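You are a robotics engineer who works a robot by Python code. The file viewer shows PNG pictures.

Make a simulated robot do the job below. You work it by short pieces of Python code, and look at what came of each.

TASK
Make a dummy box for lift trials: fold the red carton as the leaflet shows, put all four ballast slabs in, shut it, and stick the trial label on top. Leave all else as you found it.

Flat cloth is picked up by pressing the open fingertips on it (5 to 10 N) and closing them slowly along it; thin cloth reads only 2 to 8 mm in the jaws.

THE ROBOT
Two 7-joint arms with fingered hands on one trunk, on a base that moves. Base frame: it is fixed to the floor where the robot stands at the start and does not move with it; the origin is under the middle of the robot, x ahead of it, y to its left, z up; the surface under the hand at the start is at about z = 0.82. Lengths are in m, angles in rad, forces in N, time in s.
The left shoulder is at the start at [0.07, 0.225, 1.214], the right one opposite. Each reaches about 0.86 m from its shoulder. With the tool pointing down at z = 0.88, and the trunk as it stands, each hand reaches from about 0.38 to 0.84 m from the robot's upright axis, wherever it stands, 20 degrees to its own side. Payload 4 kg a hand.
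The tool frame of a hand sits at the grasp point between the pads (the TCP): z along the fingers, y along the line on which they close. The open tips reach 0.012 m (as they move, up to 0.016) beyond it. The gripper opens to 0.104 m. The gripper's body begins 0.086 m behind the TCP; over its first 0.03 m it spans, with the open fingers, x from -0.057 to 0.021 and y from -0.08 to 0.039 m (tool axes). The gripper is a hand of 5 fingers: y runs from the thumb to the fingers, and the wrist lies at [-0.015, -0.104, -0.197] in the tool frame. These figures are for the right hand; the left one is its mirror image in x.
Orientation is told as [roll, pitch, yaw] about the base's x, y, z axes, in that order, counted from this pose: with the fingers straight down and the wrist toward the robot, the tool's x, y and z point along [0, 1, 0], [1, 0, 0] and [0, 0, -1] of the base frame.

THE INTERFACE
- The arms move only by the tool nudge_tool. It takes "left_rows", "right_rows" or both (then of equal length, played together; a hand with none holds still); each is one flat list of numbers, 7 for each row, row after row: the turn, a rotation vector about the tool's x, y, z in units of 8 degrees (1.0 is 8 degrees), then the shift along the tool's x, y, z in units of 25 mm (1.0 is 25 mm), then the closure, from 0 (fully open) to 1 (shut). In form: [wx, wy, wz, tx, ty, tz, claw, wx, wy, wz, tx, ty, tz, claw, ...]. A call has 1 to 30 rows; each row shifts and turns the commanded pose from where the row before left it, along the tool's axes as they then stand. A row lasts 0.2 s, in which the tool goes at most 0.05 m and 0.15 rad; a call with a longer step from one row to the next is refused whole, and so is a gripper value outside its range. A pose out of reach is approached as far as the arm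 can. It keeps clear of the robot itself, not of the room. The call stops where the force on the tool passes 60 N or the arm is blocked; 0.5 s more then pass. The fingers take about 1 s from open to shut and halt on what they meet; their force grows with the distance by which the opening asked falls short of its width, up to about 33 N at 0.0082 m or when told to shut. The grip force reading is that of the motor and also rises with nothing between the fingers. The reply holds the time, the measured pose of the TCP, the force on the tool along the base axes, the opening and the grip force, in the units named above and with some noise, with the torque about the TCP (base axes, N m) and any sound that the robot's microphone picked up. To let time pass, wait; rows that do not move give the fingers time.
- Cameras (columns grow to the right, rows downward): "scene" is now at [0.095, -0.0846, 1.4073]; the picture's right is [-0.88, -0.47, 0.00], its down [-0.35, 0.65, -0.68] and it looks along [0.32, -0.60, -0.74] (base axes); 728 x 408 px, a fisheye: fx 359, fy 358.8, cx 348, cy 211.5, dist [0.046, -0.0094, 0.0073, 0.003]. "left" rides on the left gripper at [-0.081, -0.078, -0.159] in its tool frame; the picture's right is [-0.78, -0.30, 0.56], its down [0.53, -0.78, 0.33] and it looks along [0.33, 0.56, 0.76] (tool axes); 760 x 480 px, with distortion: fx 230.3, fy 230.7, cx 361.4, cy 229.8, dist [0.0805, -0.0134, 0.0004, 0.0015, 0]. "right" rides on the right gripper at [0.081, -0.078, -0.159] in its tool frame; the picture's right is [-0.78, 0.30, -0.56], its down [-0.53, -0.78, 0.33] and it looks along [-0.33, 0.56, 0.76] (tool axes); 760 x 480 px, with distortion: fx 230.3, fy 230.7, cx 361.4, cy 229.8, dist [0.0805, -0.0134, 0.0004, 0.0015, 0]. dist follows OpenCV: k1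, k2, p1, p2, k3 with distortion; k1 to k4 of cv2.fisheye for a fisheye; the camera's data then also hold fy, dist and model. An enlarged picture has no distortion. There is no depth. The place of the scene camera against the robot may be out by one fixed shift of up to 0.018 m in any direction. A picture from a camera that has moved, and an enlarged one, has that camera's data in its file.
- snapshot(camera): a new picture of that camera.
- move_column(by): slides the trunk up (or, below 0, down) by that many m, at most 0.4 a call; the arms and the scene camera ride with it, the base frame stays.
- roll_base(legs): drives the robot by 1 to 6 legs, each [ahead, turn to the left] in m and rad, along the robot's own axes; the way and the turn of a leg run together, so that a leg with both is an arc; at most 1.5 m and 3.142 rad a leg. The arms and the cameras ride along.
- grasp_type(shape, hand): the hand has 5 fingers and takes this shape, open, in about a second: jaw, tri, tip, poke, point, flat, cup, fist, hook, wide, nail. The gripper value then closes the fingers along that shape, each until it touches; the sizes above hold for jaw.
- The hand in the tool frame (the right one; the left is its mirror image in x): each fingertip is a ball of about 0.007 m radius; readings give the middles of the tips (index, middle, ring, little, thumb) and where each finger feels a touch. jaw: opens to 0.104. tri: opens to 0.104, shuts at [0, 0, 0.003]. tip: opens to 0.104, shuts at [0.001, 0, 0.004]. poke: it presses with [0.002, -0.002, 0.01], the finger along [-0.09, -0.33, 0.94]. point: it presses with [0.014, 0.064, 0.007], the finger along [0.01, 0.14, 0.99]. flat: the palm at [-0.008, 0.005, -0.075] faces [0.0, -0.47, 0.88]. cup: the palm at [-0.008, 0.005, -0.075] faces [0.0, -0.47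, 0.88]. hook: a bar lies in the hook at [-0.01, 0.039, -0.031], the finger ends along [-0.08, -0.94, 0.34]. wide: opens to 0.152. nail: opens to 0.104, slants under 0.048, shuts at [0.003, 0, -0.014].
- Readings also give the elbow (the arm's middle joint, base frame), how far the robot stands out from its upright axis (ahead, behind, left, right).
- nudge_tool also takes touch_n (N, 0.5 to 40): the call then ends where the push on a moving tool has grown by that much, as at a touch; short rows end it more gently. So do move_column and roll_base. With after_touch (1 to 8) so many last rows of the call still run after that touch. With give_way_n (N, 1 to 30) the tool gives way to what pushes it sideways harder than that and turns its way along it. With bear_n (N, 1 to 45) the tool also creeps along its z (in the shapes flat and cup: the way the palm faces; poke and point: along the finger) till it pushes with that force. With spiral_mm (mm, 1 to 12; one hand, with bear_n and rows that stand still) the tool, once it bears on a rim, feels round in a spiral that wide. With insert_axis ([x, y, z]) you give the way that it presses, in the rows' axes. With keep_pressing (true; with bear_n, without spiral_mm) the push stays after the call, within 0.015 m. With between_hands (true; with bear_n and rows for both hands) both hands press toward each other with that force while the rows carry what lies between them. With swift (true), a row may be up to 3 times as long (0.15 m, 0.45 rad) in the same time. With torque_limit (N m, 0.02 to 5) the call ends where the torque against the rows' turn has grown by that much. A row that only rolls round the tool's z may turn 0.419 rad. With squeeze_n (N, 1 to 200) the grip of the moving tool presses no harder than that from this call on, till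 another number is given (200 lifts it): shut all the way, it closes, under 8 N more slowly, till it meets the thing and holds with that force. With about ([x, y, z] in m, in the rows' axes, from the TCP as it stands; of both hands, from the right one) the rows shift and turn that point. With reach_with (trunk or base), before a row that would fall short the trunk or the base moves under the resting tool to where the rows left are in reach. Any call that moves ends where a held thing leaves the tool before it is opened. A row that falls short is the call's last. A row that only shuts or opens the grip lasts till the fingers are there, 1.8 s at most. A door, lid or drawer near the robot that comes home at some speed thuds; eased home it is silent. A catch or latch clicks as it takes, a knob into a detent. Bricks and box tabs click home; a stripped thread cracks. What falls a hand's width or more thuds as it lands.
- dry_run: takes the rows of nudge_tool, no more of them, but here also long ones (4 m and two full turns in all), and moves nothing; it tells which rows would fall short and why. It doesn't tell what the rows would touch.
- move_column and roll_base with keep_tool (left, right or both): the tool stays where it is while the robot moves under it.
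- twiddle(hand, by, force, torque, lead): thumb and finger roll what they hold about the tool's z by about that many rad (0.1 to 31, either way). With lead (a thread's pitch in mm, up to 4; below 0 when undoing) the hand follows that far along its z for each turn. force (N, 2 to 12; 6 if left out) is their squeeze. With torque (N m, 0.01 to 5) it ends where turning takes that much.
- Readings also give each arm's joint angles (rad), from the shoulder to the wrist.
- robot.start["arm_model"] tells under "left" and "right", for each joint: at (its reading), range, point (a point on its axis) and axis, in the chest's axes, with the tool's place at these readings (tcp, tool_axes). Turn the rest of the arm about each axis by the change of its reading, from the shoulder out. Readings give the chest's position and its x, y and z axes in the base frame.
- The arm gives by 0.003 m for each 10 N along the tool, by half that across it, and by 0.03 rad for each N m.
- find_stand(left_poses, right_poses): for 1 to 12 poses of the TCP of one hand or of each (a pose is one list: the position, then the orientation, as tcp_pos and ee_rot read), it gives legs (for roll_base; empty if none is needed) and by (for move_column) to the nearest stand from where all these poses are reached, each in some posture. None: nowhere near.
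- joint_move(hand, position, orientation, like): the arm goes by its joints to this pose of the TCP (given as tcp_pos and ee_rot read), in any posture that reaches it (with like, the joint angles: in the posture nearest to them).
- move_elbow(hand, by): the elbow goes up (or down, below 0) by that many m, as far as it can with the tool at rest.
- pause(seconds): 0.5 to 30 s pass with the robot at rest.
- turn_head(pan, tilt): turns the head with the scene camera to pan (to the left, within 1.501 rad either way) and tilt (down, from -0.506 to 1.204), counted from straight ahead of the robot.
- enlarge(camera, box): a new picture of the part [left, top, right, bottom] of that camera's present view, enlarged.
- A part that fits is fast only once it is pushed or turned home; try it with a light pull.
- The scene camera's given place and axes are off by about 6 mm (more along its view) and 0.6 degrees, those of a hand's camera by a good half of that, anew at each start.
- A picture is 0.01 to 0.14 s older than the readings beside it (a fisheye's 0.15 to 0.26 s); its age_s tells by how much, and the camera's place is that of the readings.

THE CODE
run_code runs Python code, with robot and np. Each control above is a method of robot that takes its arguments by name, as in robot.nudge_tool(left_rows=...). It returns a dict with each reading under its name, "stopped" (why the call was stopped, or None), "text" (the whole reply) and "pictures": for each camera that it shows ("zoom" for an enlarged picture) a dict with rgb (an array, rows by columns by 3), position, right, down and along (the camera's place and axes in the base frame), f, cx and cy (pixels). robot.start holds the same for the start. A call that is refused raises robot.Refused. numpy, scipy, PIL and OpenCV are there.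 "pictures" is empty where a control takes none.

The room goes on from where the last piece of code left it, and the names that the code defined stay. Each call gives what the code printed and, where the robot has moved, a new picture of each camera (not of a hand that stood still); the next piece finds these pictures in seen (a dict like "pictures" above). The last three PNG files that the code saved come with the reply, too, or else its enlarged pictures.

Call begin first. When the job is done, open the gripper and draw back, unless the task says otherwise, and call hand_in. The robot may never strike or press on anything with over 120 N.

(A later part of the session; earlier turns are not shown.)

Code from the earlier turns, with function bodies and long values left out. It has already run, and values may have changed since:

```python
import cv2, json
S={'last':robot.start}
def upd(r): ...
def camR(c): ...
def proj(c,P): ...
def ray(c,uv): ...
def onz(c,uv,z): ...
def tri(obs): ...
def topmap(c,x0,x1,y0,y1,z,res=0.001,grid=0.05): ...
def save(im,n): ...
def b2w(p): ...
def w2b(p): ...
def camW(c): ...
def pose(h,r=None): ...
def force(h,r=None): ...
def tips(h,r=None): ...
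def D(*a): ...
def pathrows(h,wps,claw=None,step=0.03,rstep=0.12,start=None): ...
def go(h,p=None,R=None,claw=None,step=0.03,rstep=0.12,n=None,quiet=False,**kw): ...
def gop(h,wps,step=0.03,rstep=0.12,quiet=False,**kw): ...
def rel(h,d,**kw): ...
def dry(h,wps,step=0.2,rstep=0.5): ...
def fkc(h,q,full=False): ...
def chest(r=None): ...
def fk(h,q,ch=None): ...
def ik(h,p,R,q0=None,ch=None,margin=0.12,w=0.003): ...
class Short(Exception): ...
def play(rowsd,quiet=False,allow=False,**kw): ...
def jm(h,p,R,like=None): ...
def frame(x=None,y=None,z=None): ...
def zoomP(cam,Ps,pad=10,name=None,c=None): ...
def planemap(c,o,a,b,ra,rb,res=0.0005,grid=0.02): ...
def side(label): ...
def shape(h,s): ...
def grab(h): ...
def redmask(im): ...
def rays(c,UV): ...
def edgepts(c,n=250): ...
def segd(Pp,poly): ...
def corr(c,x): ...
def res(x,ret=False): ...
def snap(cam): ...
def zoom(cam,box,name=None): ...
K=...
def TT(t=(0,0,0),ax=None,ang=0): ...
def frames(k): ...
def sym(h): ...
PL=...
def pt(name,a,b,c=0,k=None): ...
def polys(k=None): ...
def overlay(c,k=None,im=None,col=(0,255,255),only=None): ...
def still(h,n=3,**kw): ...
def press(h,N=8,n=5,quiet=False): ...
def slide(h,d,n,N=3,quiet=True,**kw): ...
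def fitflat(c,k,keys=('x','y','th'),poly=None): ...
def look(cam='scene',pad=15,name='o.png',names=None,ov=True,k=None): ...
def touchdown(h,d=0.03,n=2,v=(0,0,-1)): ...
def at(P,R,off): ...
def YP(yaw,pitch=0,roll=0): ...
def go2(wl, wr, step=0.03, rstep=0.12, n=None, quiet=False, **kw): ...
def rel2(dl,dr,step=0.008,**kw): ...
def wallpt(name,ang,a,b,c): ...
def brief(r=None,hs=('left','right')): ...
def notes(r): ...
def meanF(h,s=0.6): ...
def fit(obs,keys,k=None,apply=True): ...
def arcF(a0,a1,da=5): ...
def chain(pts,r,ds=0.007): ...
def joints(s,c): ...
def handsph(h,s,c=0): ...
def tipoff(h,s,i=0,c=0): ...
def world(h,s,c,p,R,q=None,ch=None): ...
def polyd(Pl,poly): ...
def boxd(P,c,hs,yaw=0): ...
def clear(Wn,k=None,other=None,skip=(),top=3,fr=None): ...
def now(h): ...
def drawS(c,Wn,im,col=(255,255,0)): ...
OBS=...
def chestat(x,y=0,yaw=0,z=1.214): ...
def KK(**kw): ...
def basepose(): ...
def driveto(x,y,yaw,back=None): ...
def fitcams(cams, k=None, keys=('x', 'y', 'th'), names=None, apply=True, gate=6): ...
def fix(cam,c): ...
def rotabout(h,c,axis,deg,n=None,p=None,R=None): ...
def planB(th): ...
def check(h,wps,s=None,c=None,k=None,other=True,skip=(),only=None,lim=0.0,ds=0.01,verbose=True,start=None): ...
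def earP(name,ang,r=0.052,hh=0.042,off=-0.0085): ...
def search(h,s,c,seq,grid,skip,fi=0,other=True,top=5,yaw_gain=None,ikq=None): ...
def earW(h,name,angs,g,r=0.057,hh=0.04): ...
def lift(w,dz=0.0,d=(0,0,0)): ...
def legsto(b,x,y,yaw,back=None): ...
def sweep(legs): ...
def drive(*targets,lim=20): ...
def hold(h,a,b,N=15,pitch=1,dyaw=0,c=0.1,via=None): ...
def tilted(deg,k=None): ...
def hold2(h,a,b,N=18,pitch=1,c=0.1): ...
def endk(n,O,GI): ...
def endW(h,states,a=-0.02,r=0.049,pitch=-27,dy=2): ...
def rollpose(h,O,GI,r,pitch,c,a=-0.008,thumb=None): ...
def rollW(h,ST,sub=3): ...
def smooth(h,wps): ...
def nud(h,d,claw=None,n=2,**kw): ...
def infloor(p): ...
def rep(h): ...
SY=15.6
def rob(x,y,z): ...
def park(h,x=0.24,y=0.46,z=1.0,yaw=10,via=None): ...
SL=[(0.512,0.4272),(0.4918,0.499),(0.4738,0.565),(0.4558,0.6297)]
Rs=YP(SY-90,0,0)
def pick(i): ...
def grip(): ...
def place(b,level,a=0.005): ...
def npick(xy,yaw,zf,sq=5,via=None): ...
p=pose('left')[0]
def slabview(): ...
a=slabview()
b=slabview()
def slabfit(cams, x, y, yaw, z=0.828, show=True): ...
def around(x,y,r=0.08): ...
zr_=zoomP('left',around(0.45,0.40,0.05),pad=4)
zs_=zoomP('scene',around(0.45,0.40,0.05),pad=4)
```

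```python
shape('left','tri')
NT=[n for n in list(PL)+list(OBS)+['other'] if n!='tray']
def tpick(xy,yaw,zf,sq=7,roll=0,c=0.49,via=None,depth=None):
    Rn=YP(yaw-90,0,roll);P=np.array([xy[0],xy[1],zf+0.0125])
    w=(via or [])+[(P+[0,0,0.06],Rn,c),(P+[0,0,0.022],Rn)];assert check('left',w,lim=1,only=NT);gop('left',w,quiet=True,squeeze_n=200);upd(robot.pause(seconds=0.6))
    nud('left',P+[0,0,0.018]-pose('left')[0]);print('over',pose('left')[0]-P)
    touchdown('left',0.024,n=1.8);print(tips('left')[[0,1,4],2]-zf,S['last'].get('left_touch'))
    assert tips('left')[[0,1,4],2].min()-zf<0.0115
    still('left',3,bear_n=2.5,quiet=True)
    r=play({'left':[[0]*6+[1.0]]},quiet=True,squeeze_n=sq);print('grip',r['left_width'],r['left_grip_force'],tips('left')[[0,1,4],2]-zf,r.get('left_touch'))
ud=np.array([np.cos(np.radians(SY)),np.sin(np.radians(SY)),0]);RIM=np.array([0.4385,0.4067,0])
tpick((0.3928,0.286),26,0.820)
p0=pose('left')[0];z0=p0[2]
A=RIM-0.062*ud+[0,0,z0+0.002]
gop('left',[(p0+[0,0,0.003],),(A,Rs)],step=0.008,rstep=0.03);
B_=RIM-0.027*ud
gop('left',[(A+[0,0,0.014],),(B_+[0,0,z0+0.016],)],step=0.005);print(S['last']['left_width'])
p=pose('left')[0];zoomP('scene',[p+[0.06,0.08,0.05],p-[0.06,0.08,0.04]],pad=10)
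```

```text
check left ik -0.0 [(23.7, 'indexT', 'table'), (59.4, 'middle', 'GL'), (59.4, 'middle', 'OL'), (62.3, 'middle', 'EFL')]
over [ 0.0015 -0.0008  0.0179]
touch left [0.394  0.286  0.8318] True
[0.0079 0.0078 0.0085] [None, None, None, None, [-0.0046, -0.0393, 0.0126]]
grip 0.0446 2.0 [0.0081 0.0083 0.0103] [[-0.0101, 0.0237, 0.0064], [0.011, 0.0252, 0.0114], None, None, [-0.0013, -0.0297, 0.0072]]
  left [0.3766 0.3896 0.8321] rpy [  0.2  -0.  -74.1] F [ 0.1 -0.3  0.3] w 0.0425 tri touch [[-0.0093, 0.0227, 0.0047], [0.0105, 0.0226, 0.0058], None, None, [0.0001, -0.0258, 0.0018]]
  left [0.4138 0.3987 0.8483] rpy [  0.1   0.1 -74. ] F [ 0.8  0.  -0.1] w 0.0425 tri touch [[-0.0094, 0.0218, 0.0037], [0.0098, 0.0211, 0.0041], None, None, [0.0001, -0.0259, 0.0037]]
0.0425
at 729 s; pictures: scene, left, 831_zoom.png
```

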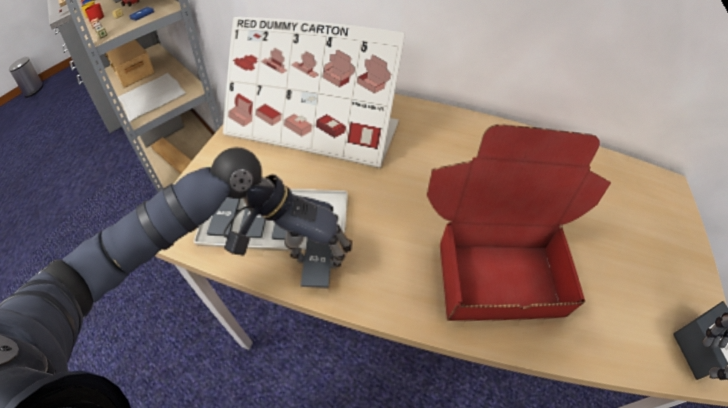

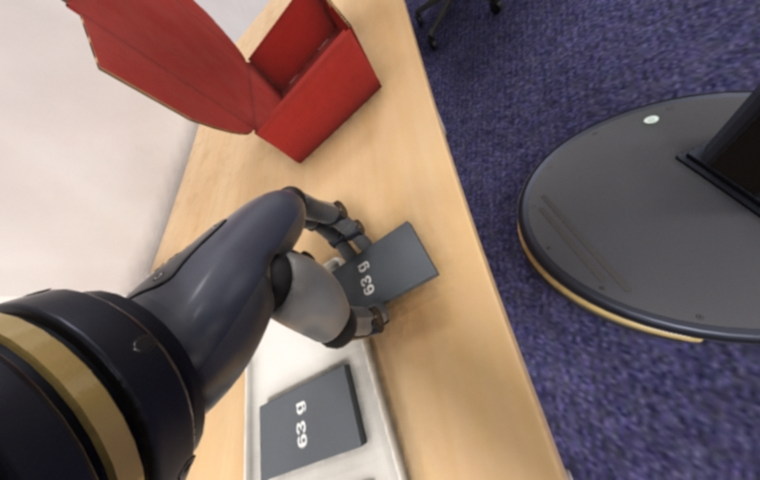

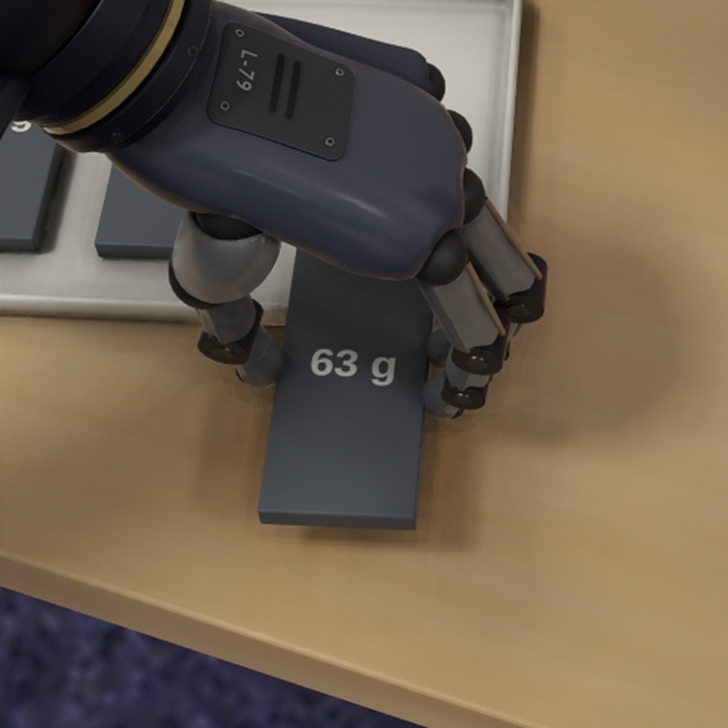

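```python
import inspect, time
print(pose('left'), pose('right'))
print(S['last'].keys())
```

```text
(array([0.4138, 0.3987, 0.8483]), array([[ 0.9614,  0.2752,  0.0004],
       [ 0.2752, -0.9614,  0.0022],
       [ 0.001 , -0.002 , -1.    ]])) (array([ 0.3381, -0.2508,  0.9924]), array([[-0.004,  1.   ,  0.002],
       [ 1.   ,  0.004, -0.001],
       [-0.001,  0.002, -1.   ]]))
dict_keys(['stopped', 'text', 'time', 'left_tcp_pos', 'left_ee_rot', 'left_force', 'left_ft_torque', 'left_width', 'left_grip_force', 'left_shape', 'left_fingertips', 'left_touch', 'left_joint angles', 'left_elbow', 'right_tcp_pos', 'right_ee_rot', 'right_force', 'right_ft_torque', 'right_width', 'right_grip_force', 'right_shape', 'right_fingertips', 'right_joint angles', 'right_elbow', "left joints allow a turn about the tool's z of", 'trunk travel left (down, up)', 'robot x, y, heading', 'stands out', 'chest position', 'chest axes', 'head pan, tilt', 'pictures'])
at 729 s; pictures: none, as the robot has not moved
```

```python
cs=snap('scene'); cl=snap('left')
from PIL import Image
Image.fromarray(cs['rgb']).save('s.png'); Image.fromarray(cl['rgb']).save('l.png')
z=zoomP('scene',[np.array([0.36,0.34,0.82]),np.array([0.55,0.68,0.82]),np.array([0.55,0.36,0.87]),np.array([0.36,0.68,0.87])],name='z.png')
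print(S['last']['text'])
print(tips('left'))
```

```text
time: 729.0
left_tcp_pos: [0.6553, 0.2575, 0.8483]
left_ee_rot: [0.001, 0.002, -1.705]
left_force: [0.7, -0.3, -0.1]
left_ft_torque: [0.0, 0.0, 0.02]
left_width: 0.0425
left_grip_force: 7.1
left_shape: tri
left_fingertips: [[-0.0089, 0.0278, 0.0041], [0.009, 0.0274, 0.0047], [0.0249, -0.005, -0.0651], [0.0368, -0.0054, -0.0709], [0.0, -0.0322, 0.0035]]
left_touch: [[-0.0094, 0.0218, 0.0037], [0.0098, 0.0211, 0.0041], -, -, [0.0001, -0.0259, 0.0037]]
left_joint angles: [0.597, 0.714, -0.838, 1.868, 1.304, -1.215, -0.684]
left_elbow: [0.5199, 0.6232, 1.0079]
right_tcp_pos: [0.3253, -0.307, 0.9924]
right_ee_rot: [-0.001, -0.002, -0.409]
right_force: [0.5, 0.1, 0.7]
right_ft_torque: [-0.03, 0.01, -0.01]
right_width: 0.0332
right_grip_force: 0.0
right_shape: jaw
right_fingertips: [[0.0065, 0.0239, 0.0042], [-0.0108, 0.0228, 0.0042], [-0.0276, 0.0234, 0.0004], [-0.0436, 0.026, -0.0125], [-0.0001, -0.0257, 0.0034]]
right_joint angles: [0.991, 2.398, -1.499, 2.297, 1.588, -0.407, 0.134]
right_elbow: [-0.0236, -0.1629, 1.346]
left joints allow a turn about the tool's z of: [2.793, -2.443]
trunk travel left (down, up): [-0.711, 0.229]
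robot x, y, heading: [0.1944, 0.255, -0.232]
stands out: [0.506, 0.27, 0.509, 0.583]
chest position: [0.1999, 0.2545, 1.2151]
chest axes: [[0.9732, -0.23, -0.0002], [0.23, 0.9732, 0.0001], [0.0002, -0.0001, 1.0]]
head pan, tilt: [0.15, 0.901]
[[0.4129 0.3695 0.8441]
 [0.43   0.3748 0.8436]
 [0.4363 0.4102 0.9134]
 [0.4476 0.4139 0.9192]
 [0.4049 0.4297 0.8449]]
at 729 s; pictures: s.png, l.png, z.png
```

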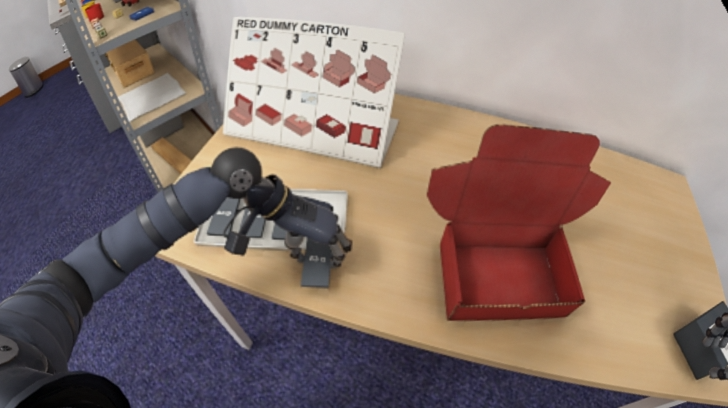

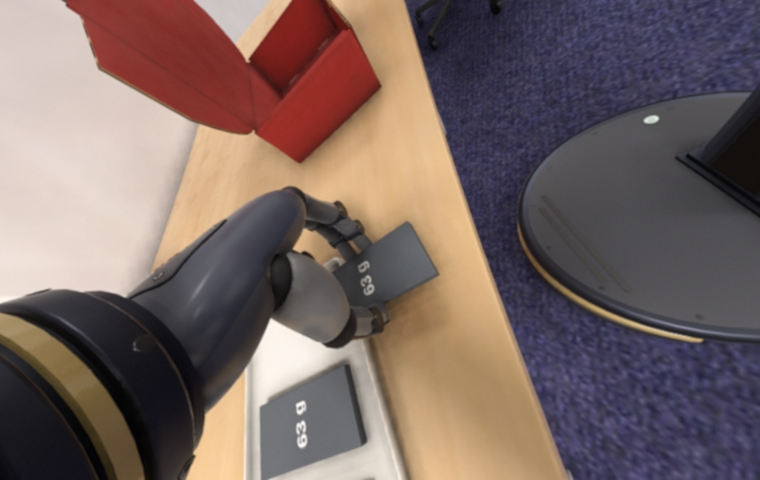

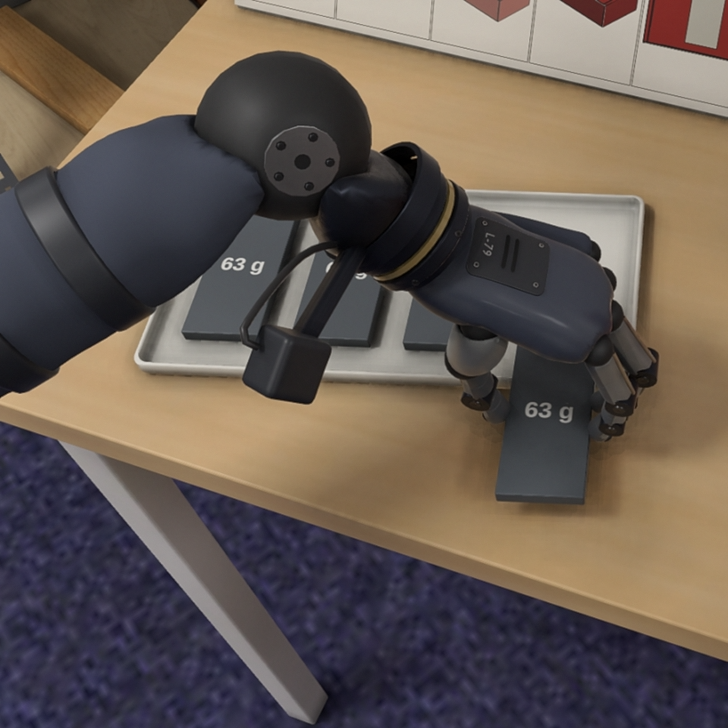

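```python
r=nud('left',[0,0,-0.012],n=6,touch_n=1.0)
print(r['stopped'] if isinstance(r,dict) else r)
print(pose('left')[0], S['last']['left_width'], S['last']['left_touch'], S['last']['left_force'])
z=zoomP('scene',[np.array([0.36,0.34,0.82]),np.array([0.50,0.48,0.82]),np.array([0.50,0.34,0.87]),np.array([0.36,0.48,0.87])],name='z.png')
```

```text
stopped in row 5 (left hand): the force on the tool changed by as much as was asked; the commanded pose now lies on the row's line, as far along as the tool got
[0.4137 0.4005 0.842 ] 0.0429 [[-0.0095, 0.0223, 0.0039], [0.0086, 0.0216, 0.0031], None, None, [-0.0003, -0.0258, 0.0033]] [0.1, 0.3, -1.4]
at 731 s; pictures: scene, left, z.png
```

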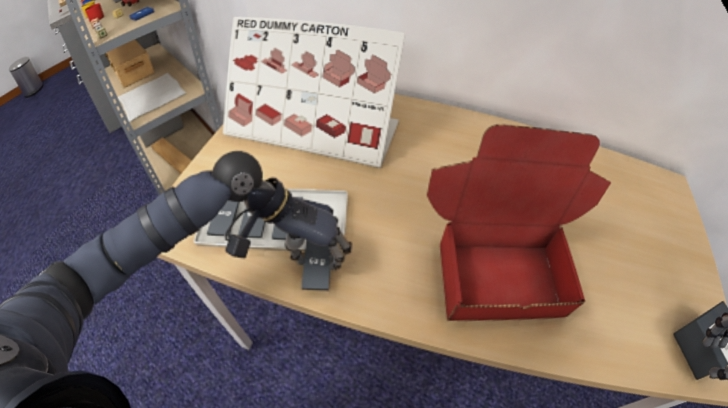

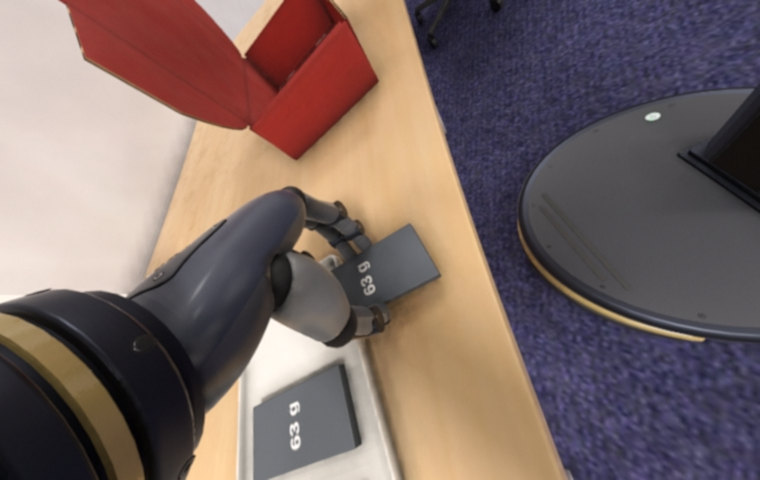

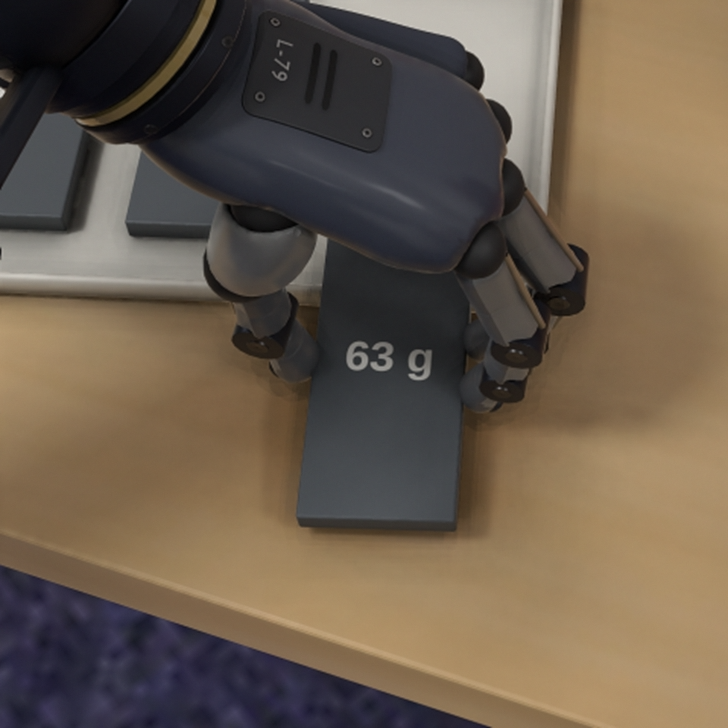

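```python
p,R=pose('left')
udv=np.array([np.cos(np.radians(15.6)),np.sin(np.radians(15.6)),0]); lat=np.array([-udv[1],udv[0],0])
from scipy.spatial.transform import Rotation as Rot
c=np.array([0.4385,0.4067,0.830])
# near end goes down: rotate about +lat by negative angle (udv tips upward)
Q=Rot.from_rotvec(-lat*np.radians(7)).as_matrix()
print(Q@udv)
p1=c+Q@(p-c); R1=Q@R
print(p1)
go('left',p1,R1,n=5)
print(S['last']['left_width'], S['last']['left_touch'], S['last']['left_force'])
nud('left',[0,0,0],claw=0.49,n=4)
print(S['last']['left_width'], S['last']['left_touch'], tips('left'))
z=zoomP('scene',[np.array([0.36,0.34,0.82]),np.array([0.50,0.48,0.82]),np.array([0.50,0.34,0.87]),np.array([0.36,0.48,0.87])],name='z.png')
z2=zoom('left',[300,190,470,360],name='z2.png')
```

```text
[0.956  0.2669 0.1219]
[0.4125 0.4002 0.8388]
  left [0.4112 0.3992 0.8404] rpy [  6.9  -0.3 -73.9] F [ 0.2 -0.1  1.5] w 0.0424 tri touch [[-0.0092, 0.0211, 0.0035], [0.0089, 0.0218, 0.0039], None, None, [-0.0005, -0.0257, 0.0035]]
0.0424 [[-0.0092, 0.0211, 0.0035], [0.0089, 0.0218, 0.0039], None, None, [-0.0005, -0.0257, 0.0035]] [0.1, -0.2, 1.5]
Traceback (most recent call last):
  File "code114", line 13, in <module>
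    print(S['last']['left_width'], S['last']['left_touch'], tips('left'))
                                   ~~~~~~~~~^^^^^^^^^^^^^^
KeyError: 'left_touch'
at 734 s; pictures: scene, left
```

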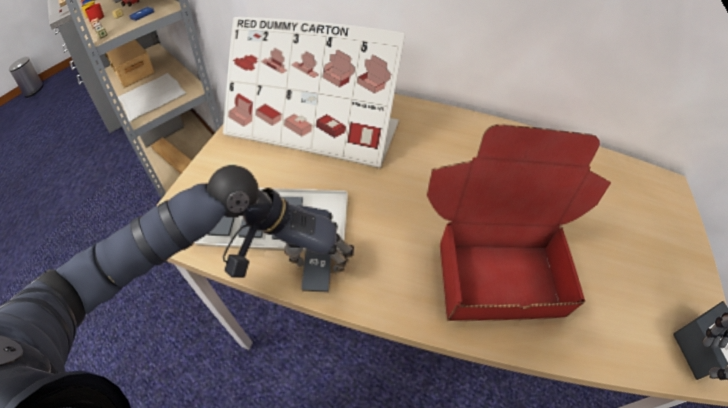

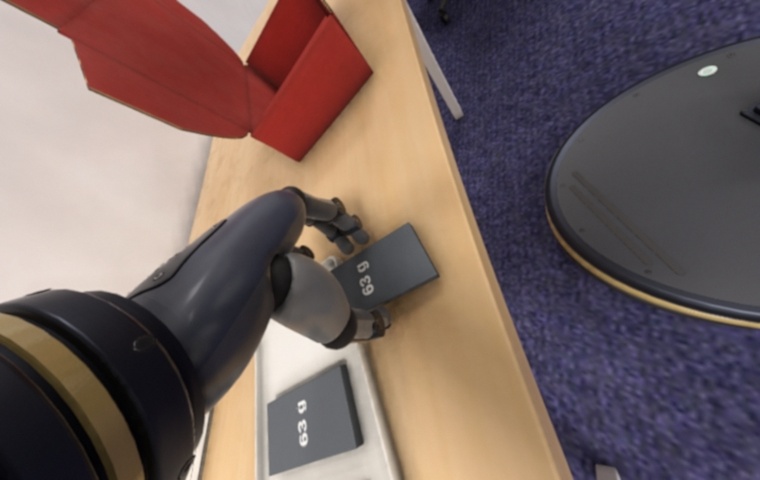

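```python
def st(h='left'):
    L=S['last']; p,R=pose(h)
    print(h,np.round(p,4),'w',L.get(h+'_width'),'gf',L.get(h+'_grip_force'),'F',L.get(h+'_force'),'touch',L.get(h+'_touch'))
st()
p,R=pose('left')
nud('left',R[:,2]*0.0055,n=4,touch_n=2.5)
st(); print(tips('left'))
z=zoomP('scene',[np.array([0.36,0.34,0.82]),np.array([0.50,0.48,0.82]),np.array([0.50,0.34,0.87]),np.array([0.36,0.48,0.87])],name='z.png')
z2=zoom('left',[300,190,470,360],name='z2.png')
```

```text
left [0.4114 0.3992 0.8384] w 0.0531 gf 0.1 F [0.7, -0.5, 0.1] touch None
left [0.4122 0.3993 0.8333] w 0.0531 gf 0.1 F [-0.4, 0.7, -0.9] touch None
[[0.4139 0.3652 0.8282]
 [0.43   0.3693 0.8314]
 [0.4278 0.4116 0.8924]
 [0.4375 0.4155 0.8989]
 [0.4025 0.4328 0.8306]]
at 735 s; pictures: scene, left, z.png, z2.png
```

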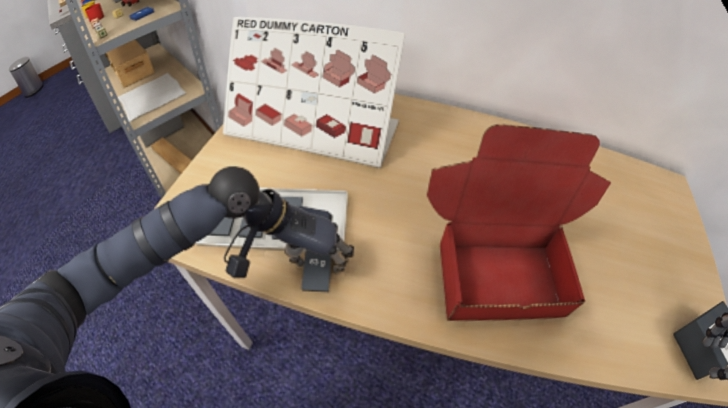

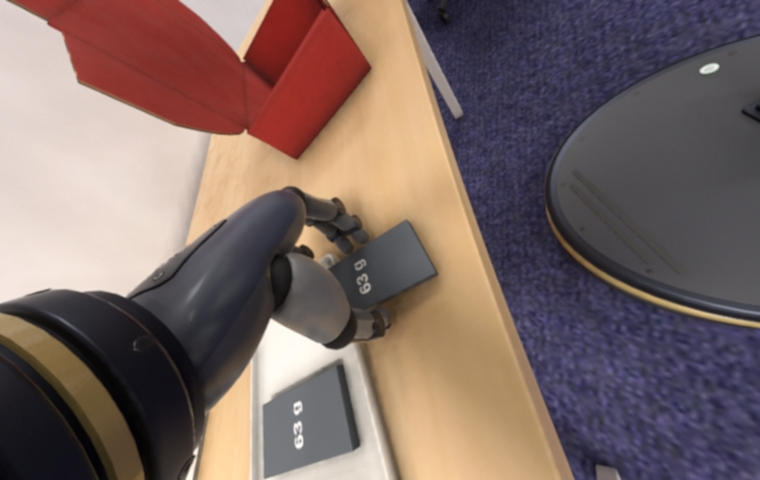

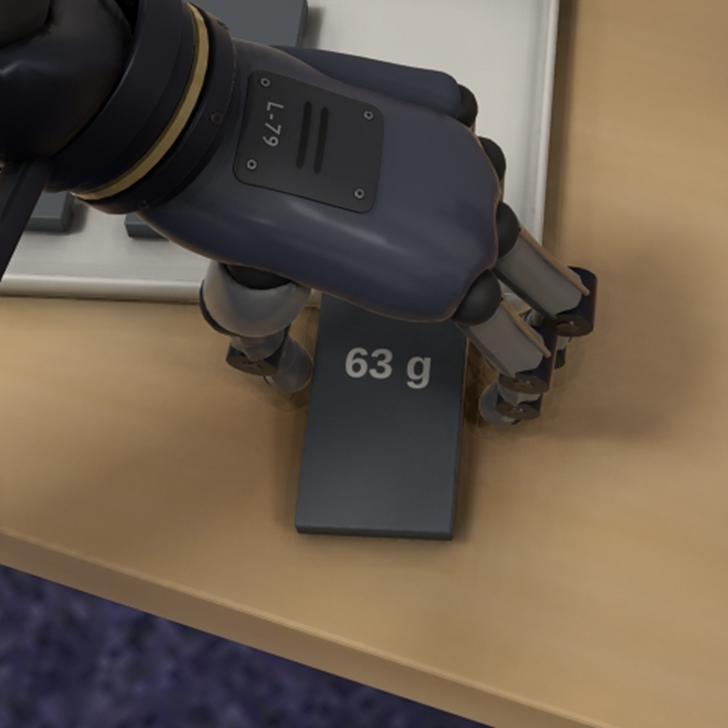

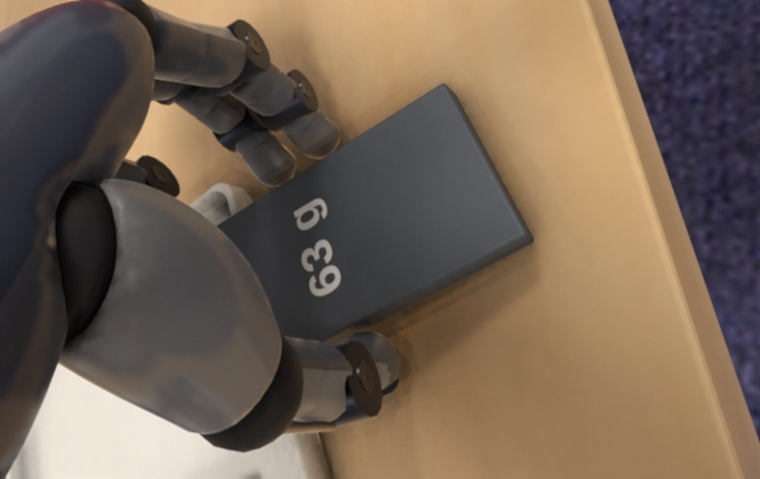

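```python
nud('left',[0,0,0],claw=1.0,n=4,squeeze_n=10)
st()
nud('left',[0,0,0.008],n=3)
st()
p,R=pose('left')
go('left',p+np.array([0,0,0.008]),Rs,n=4)
st()
for i in range(3):
    upd(robot.pause(seconds=1.5)); st()
z2=zoom('left',[300,190,470,360],name='z2.png')
```

```text
left [0.4123 0.3993 0.8333] w 0.0435 gf 9.8 F [-0.7, 0.4, 0.4] touch [[-0.0089, 0.0229, 0.0043], [0.0076, 0.0223, 0.0022], None, None, [-0.0002, -0.0246, 0.0027]]
left [0.4143 0.4004 0.8406] w 0.0431 gf 9.8 F [-0.2, 0.5, -0.2] touch [[-0.0089, 0.0229, 0.0037], [0.0093, 0.0228, 0.0038], None, None, [0.0002, -0.0257, 0.0028]]
  left [0.4121 0.3994 0.85  ] rpy [  0.2   0.3 -74.4] F [-0.1  0.2 -0.5] w 0.0431 tri touch [[-0.0088, 0.0225, 0.0037], [0.0091, 0.0226, 0.0035], None, None, [0.0004, -0.025, 0.003]]
left [0.4121 0.3994 0.85  ] w 0.0431 gf 10.4 F [0.0, 0.2, -0.5] touch [[-0.0088, 0.0225, 0.0037], [0.0091, 0.0226, 0.0035], None, None, [0.0004, -0.025, 0.003]]
left [0.4119 0.3996 0.8496] w 0.0431 gf 10.1 F [-0.2, 0.0, -0.3] touch [[-0.0088, 0.0229, 0.0043], [0.009, 0.023, 0.0043], None, None, [0.0002, -0.025, 0.0033]]
left [0.412  0.3995 0.8497] w 0.0431 gf 9.8 F [-0.2, -0.3, -0.8] touch [[-0.0087, 0.023, 0.0032], [0.0085, 0.0237, 0.0039], None, None, [0.0002, -0.0251, 0.0031]]
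left [0.412  0.3995 0.8496] w 0.0431 gf 10.0 F [-0.2, -0.6, -1.1] touch [[-0.0096, 0.023, 0.0041], [0.0087, 0.0233, 0.0044], None, None, [0.0003, -0.0255, 0.0026]]
at 743 s; pictures: scene, left, z2.png
```

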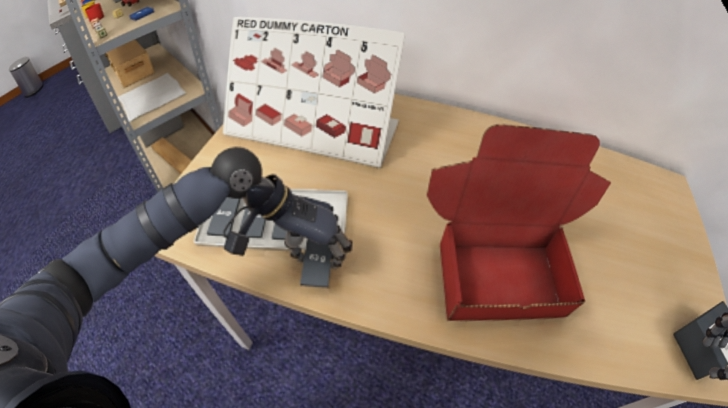

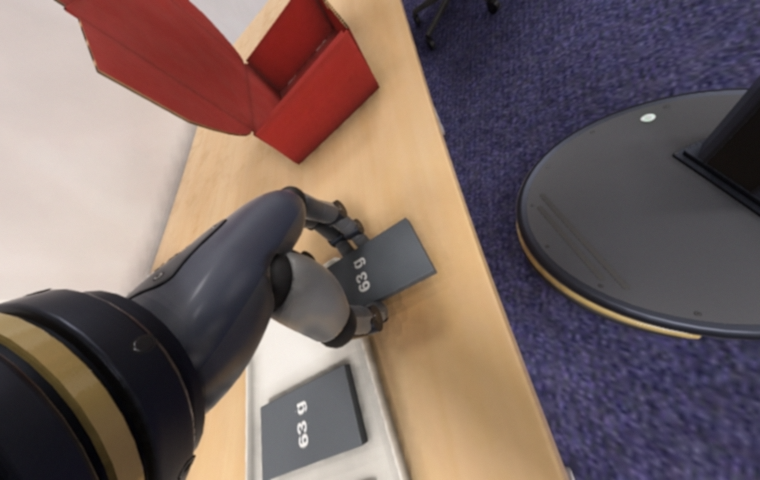

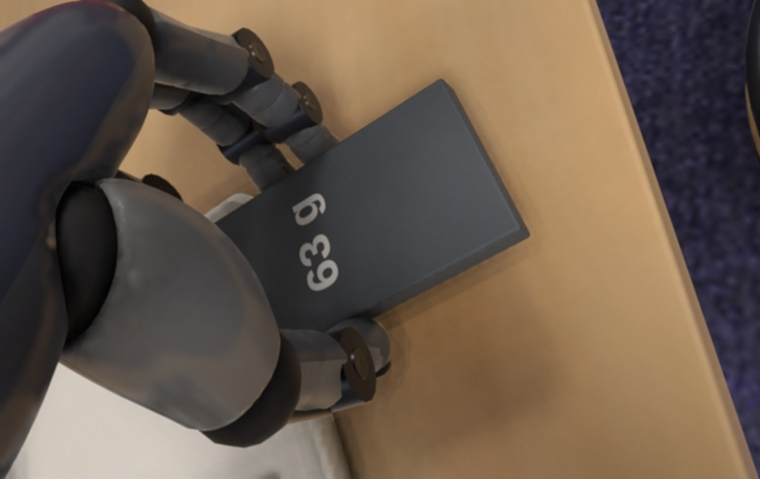

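```python
a0=zoom('left',[300,190,470,360])
p,R=pose('left')
go('left',p+np.array([0,-0.06,0.0]),Rs,step=0.012)
go('left',p+np.array([0.0,-0.06,0.02]),Rs,step=0.008)
go('left',p+np.array([0.0,-0.06,0.0]),Rs,step=0.008)
st()
a1=zoom('left',[300,190,470,360],name='z2.png')
print(K)
def fl(a,b,z):
    q=pt('floor',a,b,0); return np.array([q[0],q[1],z])
wps=[(fl(-0.025,0.25,0.86),Rs,0.58),(fl(-0.025,0.21,0.915),Rs,0.58),(fl(-0.005,-0.031,0.915),Rs,0.58),(fl(0.0,-0.031,0.87),Rs,0.58),(fl(0.005,-0.031,0.836),Rs,0.58)]
print(check('left',[(w[0],w[1]) for w in wps],s='tri',c=0.55))
print(pose('left')[0], infloor(pose('left')[0]))
```

```text
left [0.4124 0.3383 0.8488] rpy [ -0.2  -0.1 -74.6] F [ 0.1  0.3 -0.3] w 0.0431 tri touch [[-0.0086, 0.023, 0.004], [0.0093, 0.0233, 0.0037], None, None, [0.0006, -0.0249, 0.0032]]
  left [0.4118 0.3417 0.8697] rpy [ -0.2  -0.3 -73.9] F [ 0.5  0.1 -1.1] w 0.043 tri touch [[-0.0087, 0.0223, 0.0045], [0.0089, 0.0227, 0.0041], None, None, [-0.0005, -0.025, 0.0029]]
  left [0.4106 0.3397 0.849 ] rpy [  0.4  -0.2 -74.5] F [-0.5  0.9 -0.9] w 0.0429 tri touch [[-0.0085, 0.0236, 0.0038], [0.0088, 0.0229, 0.003], None, None, [-0.0005, -0.0245, 0.0024]]
left [0.4106 0.3397 0.849 ] w 0.0429 gf 10.7 F [-0.1, 1.0, -0.9] touch [[-0.0085, 0.0236, 0.0038], [0.0088, 0.0229, 0.003], None, None, [-0.0005, -0.0245, 0.0024]]
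{'x': 0.4867267753740755, 'y': 0.06719716837282327, 'th': 15.721804471953588, 'F': 86.37493855683925, 'B': 86.57610427564498, 'EFL': 90, 'EFR': 90, 'EBL': 90, 'EBR': 90, 'L': 0.04990161000162527, 'WL': 0, 'WR': 0, 'T': 0, 'OL': 90, 'OR': 90, 'GL': 90, 'GR': 90.0, 'IL': 90, 'IR': 90.0, 'ry': 0, 'dz': 0}
check left ik -0.0 [(2.9, 'indexT', 'floor'), (5.2, 'indexT', 'table'), (11.4, 'indexT', 'GL'), (11.4, 'indexT', 'IL')]
True
[0.4106 0.3397 0.849 ] [0.0005 0.283  0.028 ]
at 746 s; pictures: scene, left, z2.png
```

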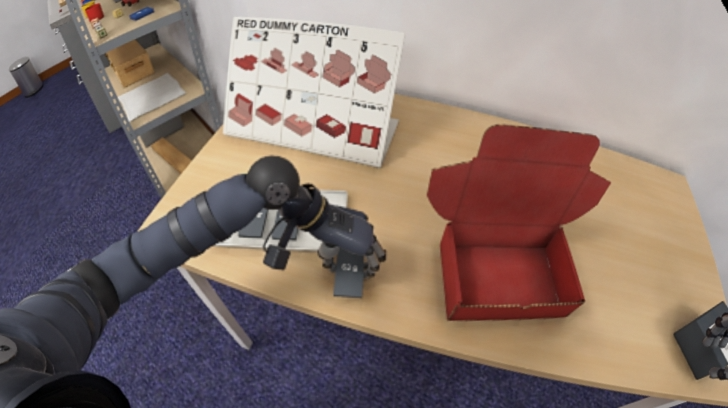

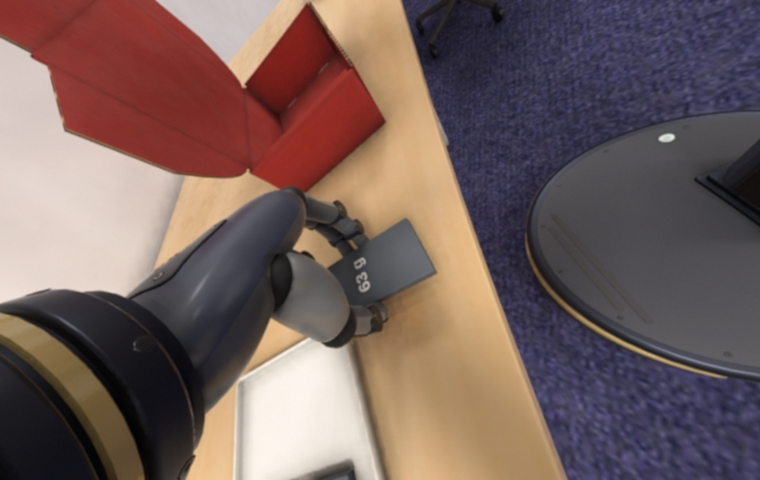

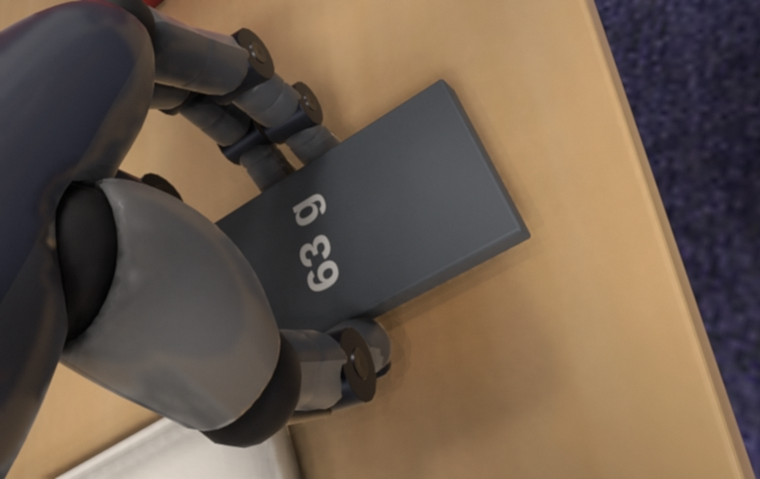

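```python
z=zoom('scene',[222,85,322,150],name='z.png')
z=zoom('scene',[305,40,405,165],name='z2.png')
z=zoom('scene',[225,15,325,95],name='z3.png')
```

```text
at 746 s; pictures: z.png, z2.png, z3.png
```

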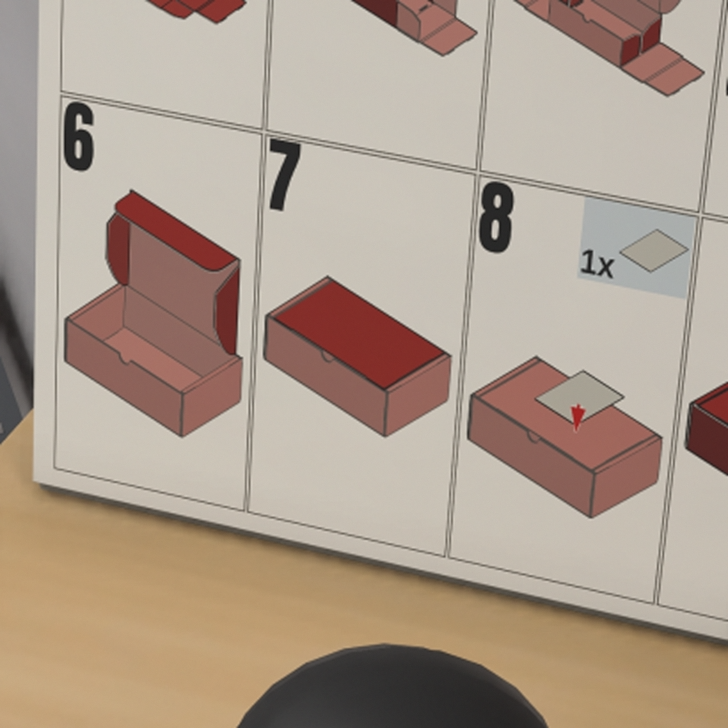

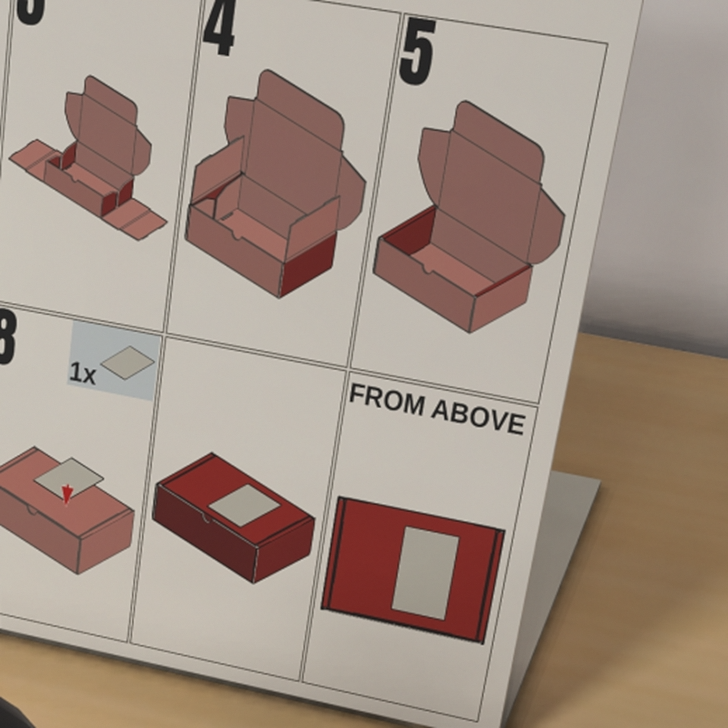

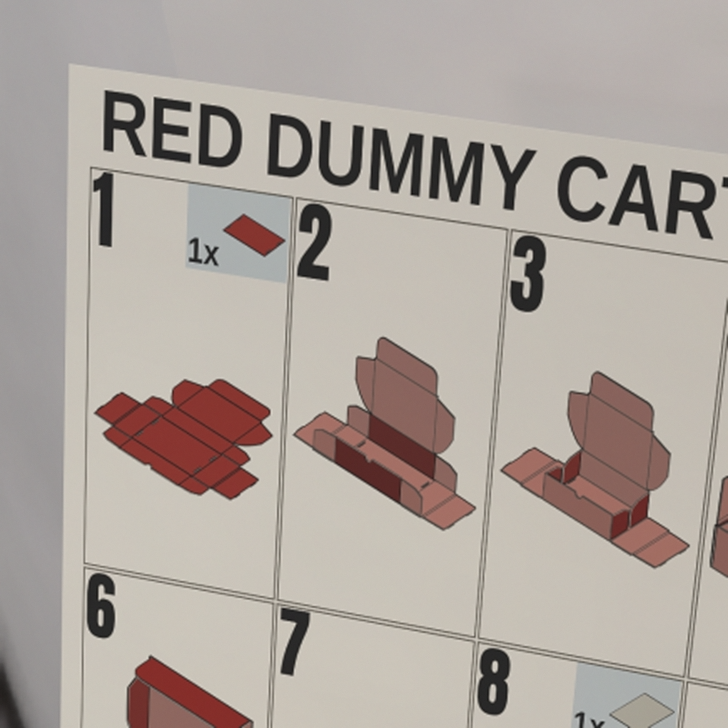

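```python
def carry(b,level,a=0.005):
    gop('left',[(fl(-0.005,0.235,0.875),Rs,None),(fl(-0.005,0.20,0.915),Rs,None)],step=0.012)
    st()
    gop('left',[(fl(-0.0,b,0.915),Rs,None)],step=0.014)
    gop('left',[(fl(a,b,0.85+0.008*level),Rs,None)],step=0.012)
    st()
carry(-0.031,0)
z=zoomP('scene',[fl(-0.08,0.12,0.82),fl(-0.08,-0.12,0.82),fl(0.08,0.12,0.92),fl(0.08,-0.12,0.92)],name='z.png')
```

```text
left [0.4289 0.2568 0.9155] rpy [ -0.3   0.5 -74.5] F [ 0.4  0.1 -1.1] w 0.0429 tri touch [[-0.0093, 0.0228, 0.0039], [0.0088, 0.0228, 0.0033], None, None, [-0.0001, -0.0251, 0.0033]]
left [0.4289 0.2568 0.9155] w 0.0429 gf 10.0 F [0.4, -0.1, -1.1] touch [[-0.0093, 0.0228, 0.0039], [0.0088, 0.0228, 0.0033], None, None, [-0.0001, -0.0251, 0.0033]]
  left [0.4957 0.0371 0.9149] rpy [  0.2  -0.3 -74.5] F [-0.1 -0.  -0.4] w 0.0427 tri touch [[-0.0091, 0.0229, 0.0041], [0.0091, 0.0232, 0.0038], None, None, [0.0007, -0.0251, 0.0029]]
  left [0.4988 0.038  0.852 ] rpy [  0.    0.2 -74.5] F [ 0.   0.7 -1. ] w 0.0427 tri touch [[-0.0097, 0.0228, 0.0036], [0.0093, 0.0231, 0.0049], None, None, [-0.0003, -0.0252, 0.0028]]
left [0.4988 0.038  0.852 ] w 0.0427 gf 10.2 F [0.3, 0.6, -1.0] touch [[-0.0097, 0.0228, 0.0036], [0.0093, 0.0231, 0.0049], None, None, [-0.0003, -0.0252, 0.0028]]
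at 754 s; pictures: scene, left, z.png
```

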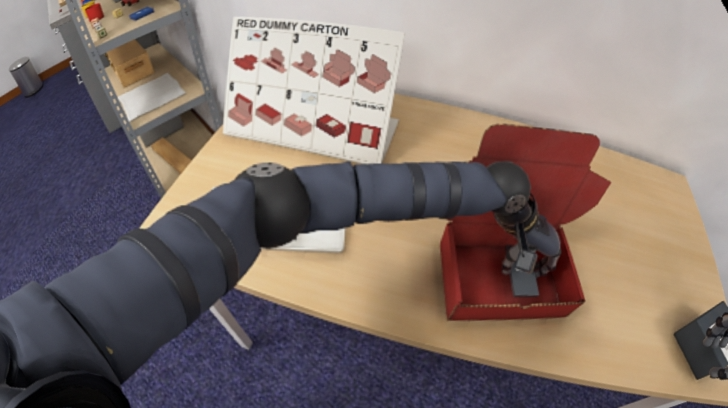

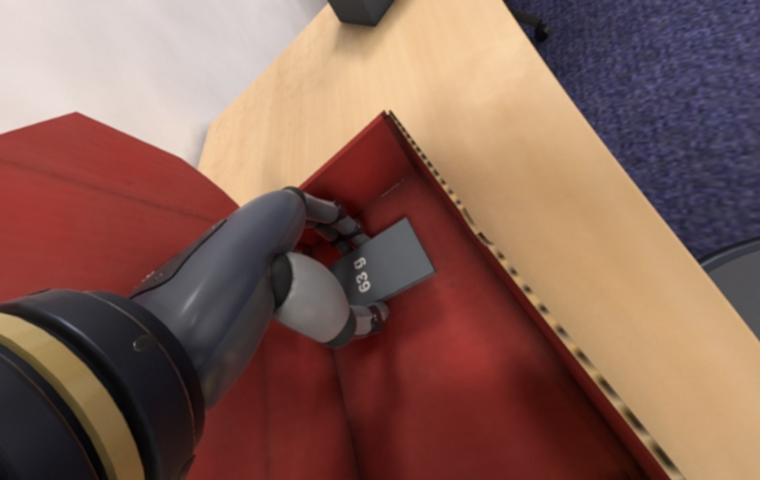

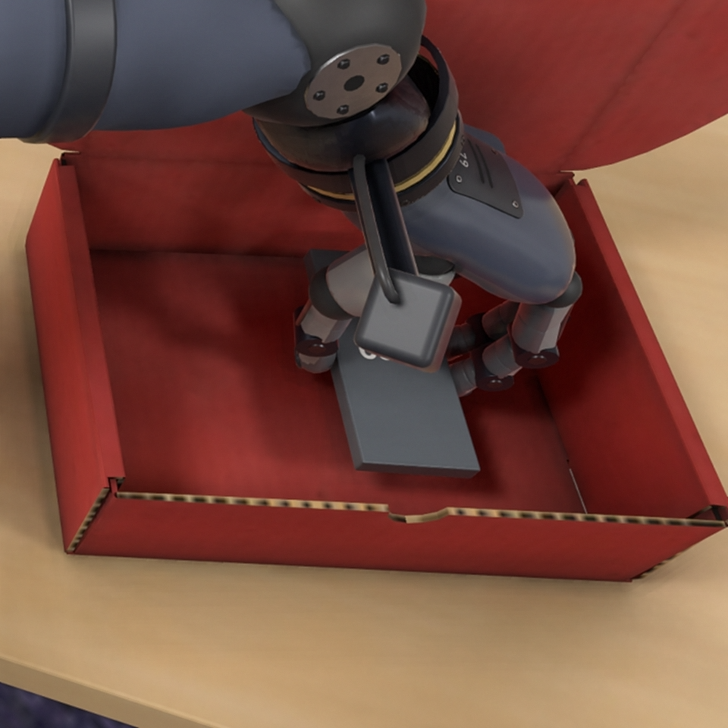

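```python
def release(level,zgoal):
    p,R=pose('left')
    nud('left',[0,0,zgoal-p[2]],n=6,touch_n=2.5)
    st()
    nud('left',[0,0,0],claw=0.50,n=3)
    print(S['last']['text'].count('heard')); notes(S['last'])
    p,R=pose('left')
    gop('left',[(np.array([p[0],p[1],0.87]),Rs,None),(np.array([p[0]-0.008,p[1]-0.002,0.925]),Rs,None)],step=0.02)
release(0,0.8335)
gop('left',[(fl(-0.02,0.22,0.93),Rs,None),(np.array([0.45,0.45,0.93]),Rs,None)],step=0.04)
z=zoomP('scene',[fl(-0.08,0.12,0.82),fl(-0.08,-0.12,0.82),fl(0.08,0.12,0.92),fl(0.08,-0.12,0.92)],name='z.png')
```

```text
left [0.5009 0.0392 0.8345] w 0.0424 gf 9.9 F [0.0, 0.2, 0.3] touch [[-0.0088, 0.0242, 0.005], [0.0094, 0.0224, 0.0038], None, None, [0.0002, -0.0255, 0.003]]
0
  left [0.4933 0.038  0.9245] rpy [ -0.2   0.1 -74.4] F [ 0.5  0.6 -0.3] w 0.0523 tri touch None
  left [0.4478 0.4494 0.9304] rpy [ -0.1  -0.2 -74.3] F [-0.5  0.6  0.5] w 0.0524 tri touch None
at 762 s; pictures: scene, left, z.png
```

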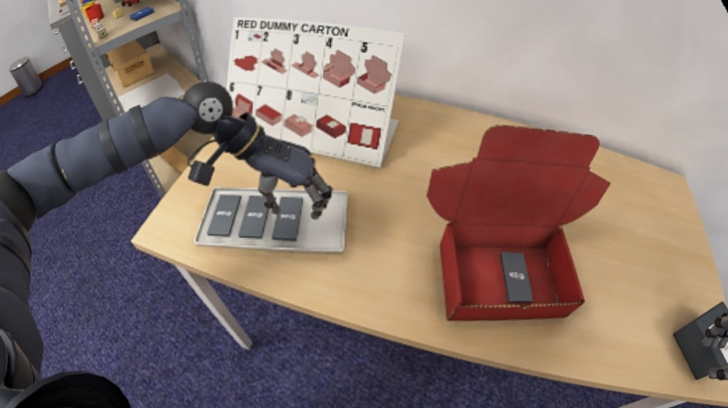

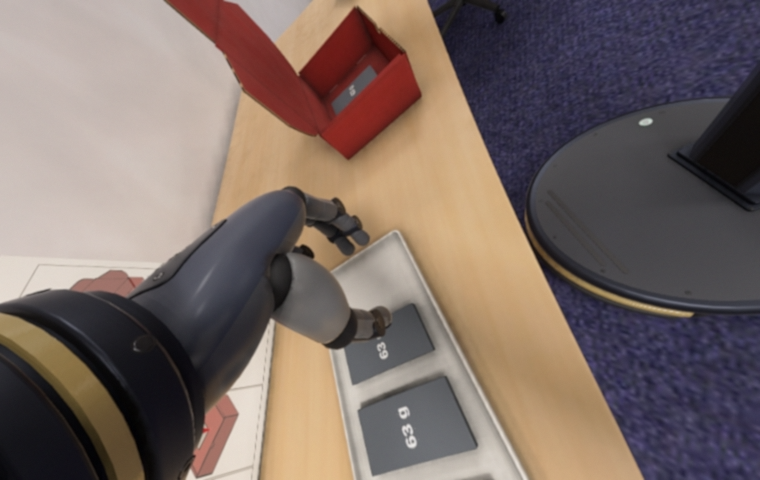

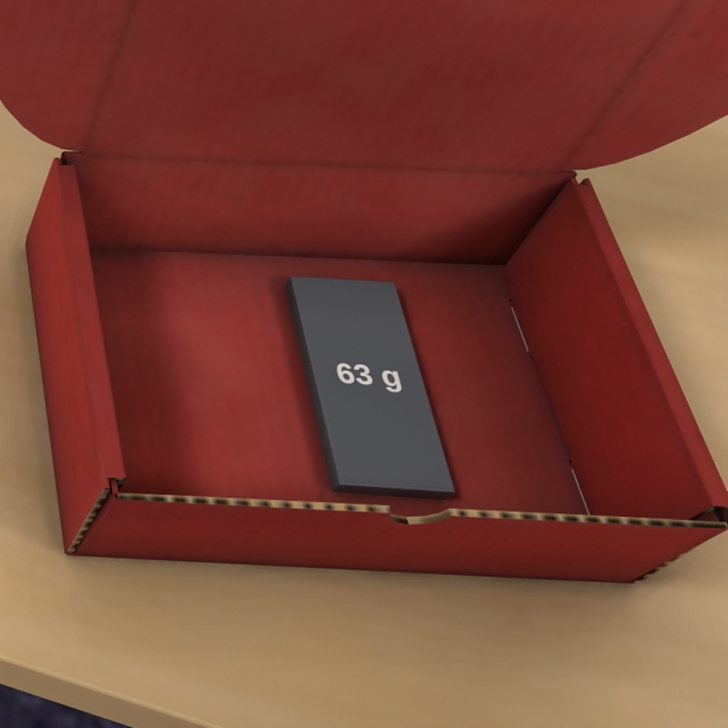

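```python
print(SL)
go('left',np.array([SL[1][0],SL[1][1],0.875]),Rs,claw=0.48)
cs=snap('scene'); cl=snap('left')
r=slabfit([cs,cl],SL[1][0],SL[1][1],15.6,z=0.8307)
print(r)
```

```text
[(0.512, 0.4272), (0.4918, 0.499), (0.4738, 0.565), (0.4558, 0.6297)]
  left [0.4924 0.4993 0.8742] rpy [  0.2  -0.1 -74.5] F [0.3 0.1 0.6] w 0.0537 tri touch None
0.4909 0.5013 16.0 106.8 50.3
0.4919 0.4993 15.9 103.1 48.9
None
at 763 s; pictures: scene, left, o.png
```

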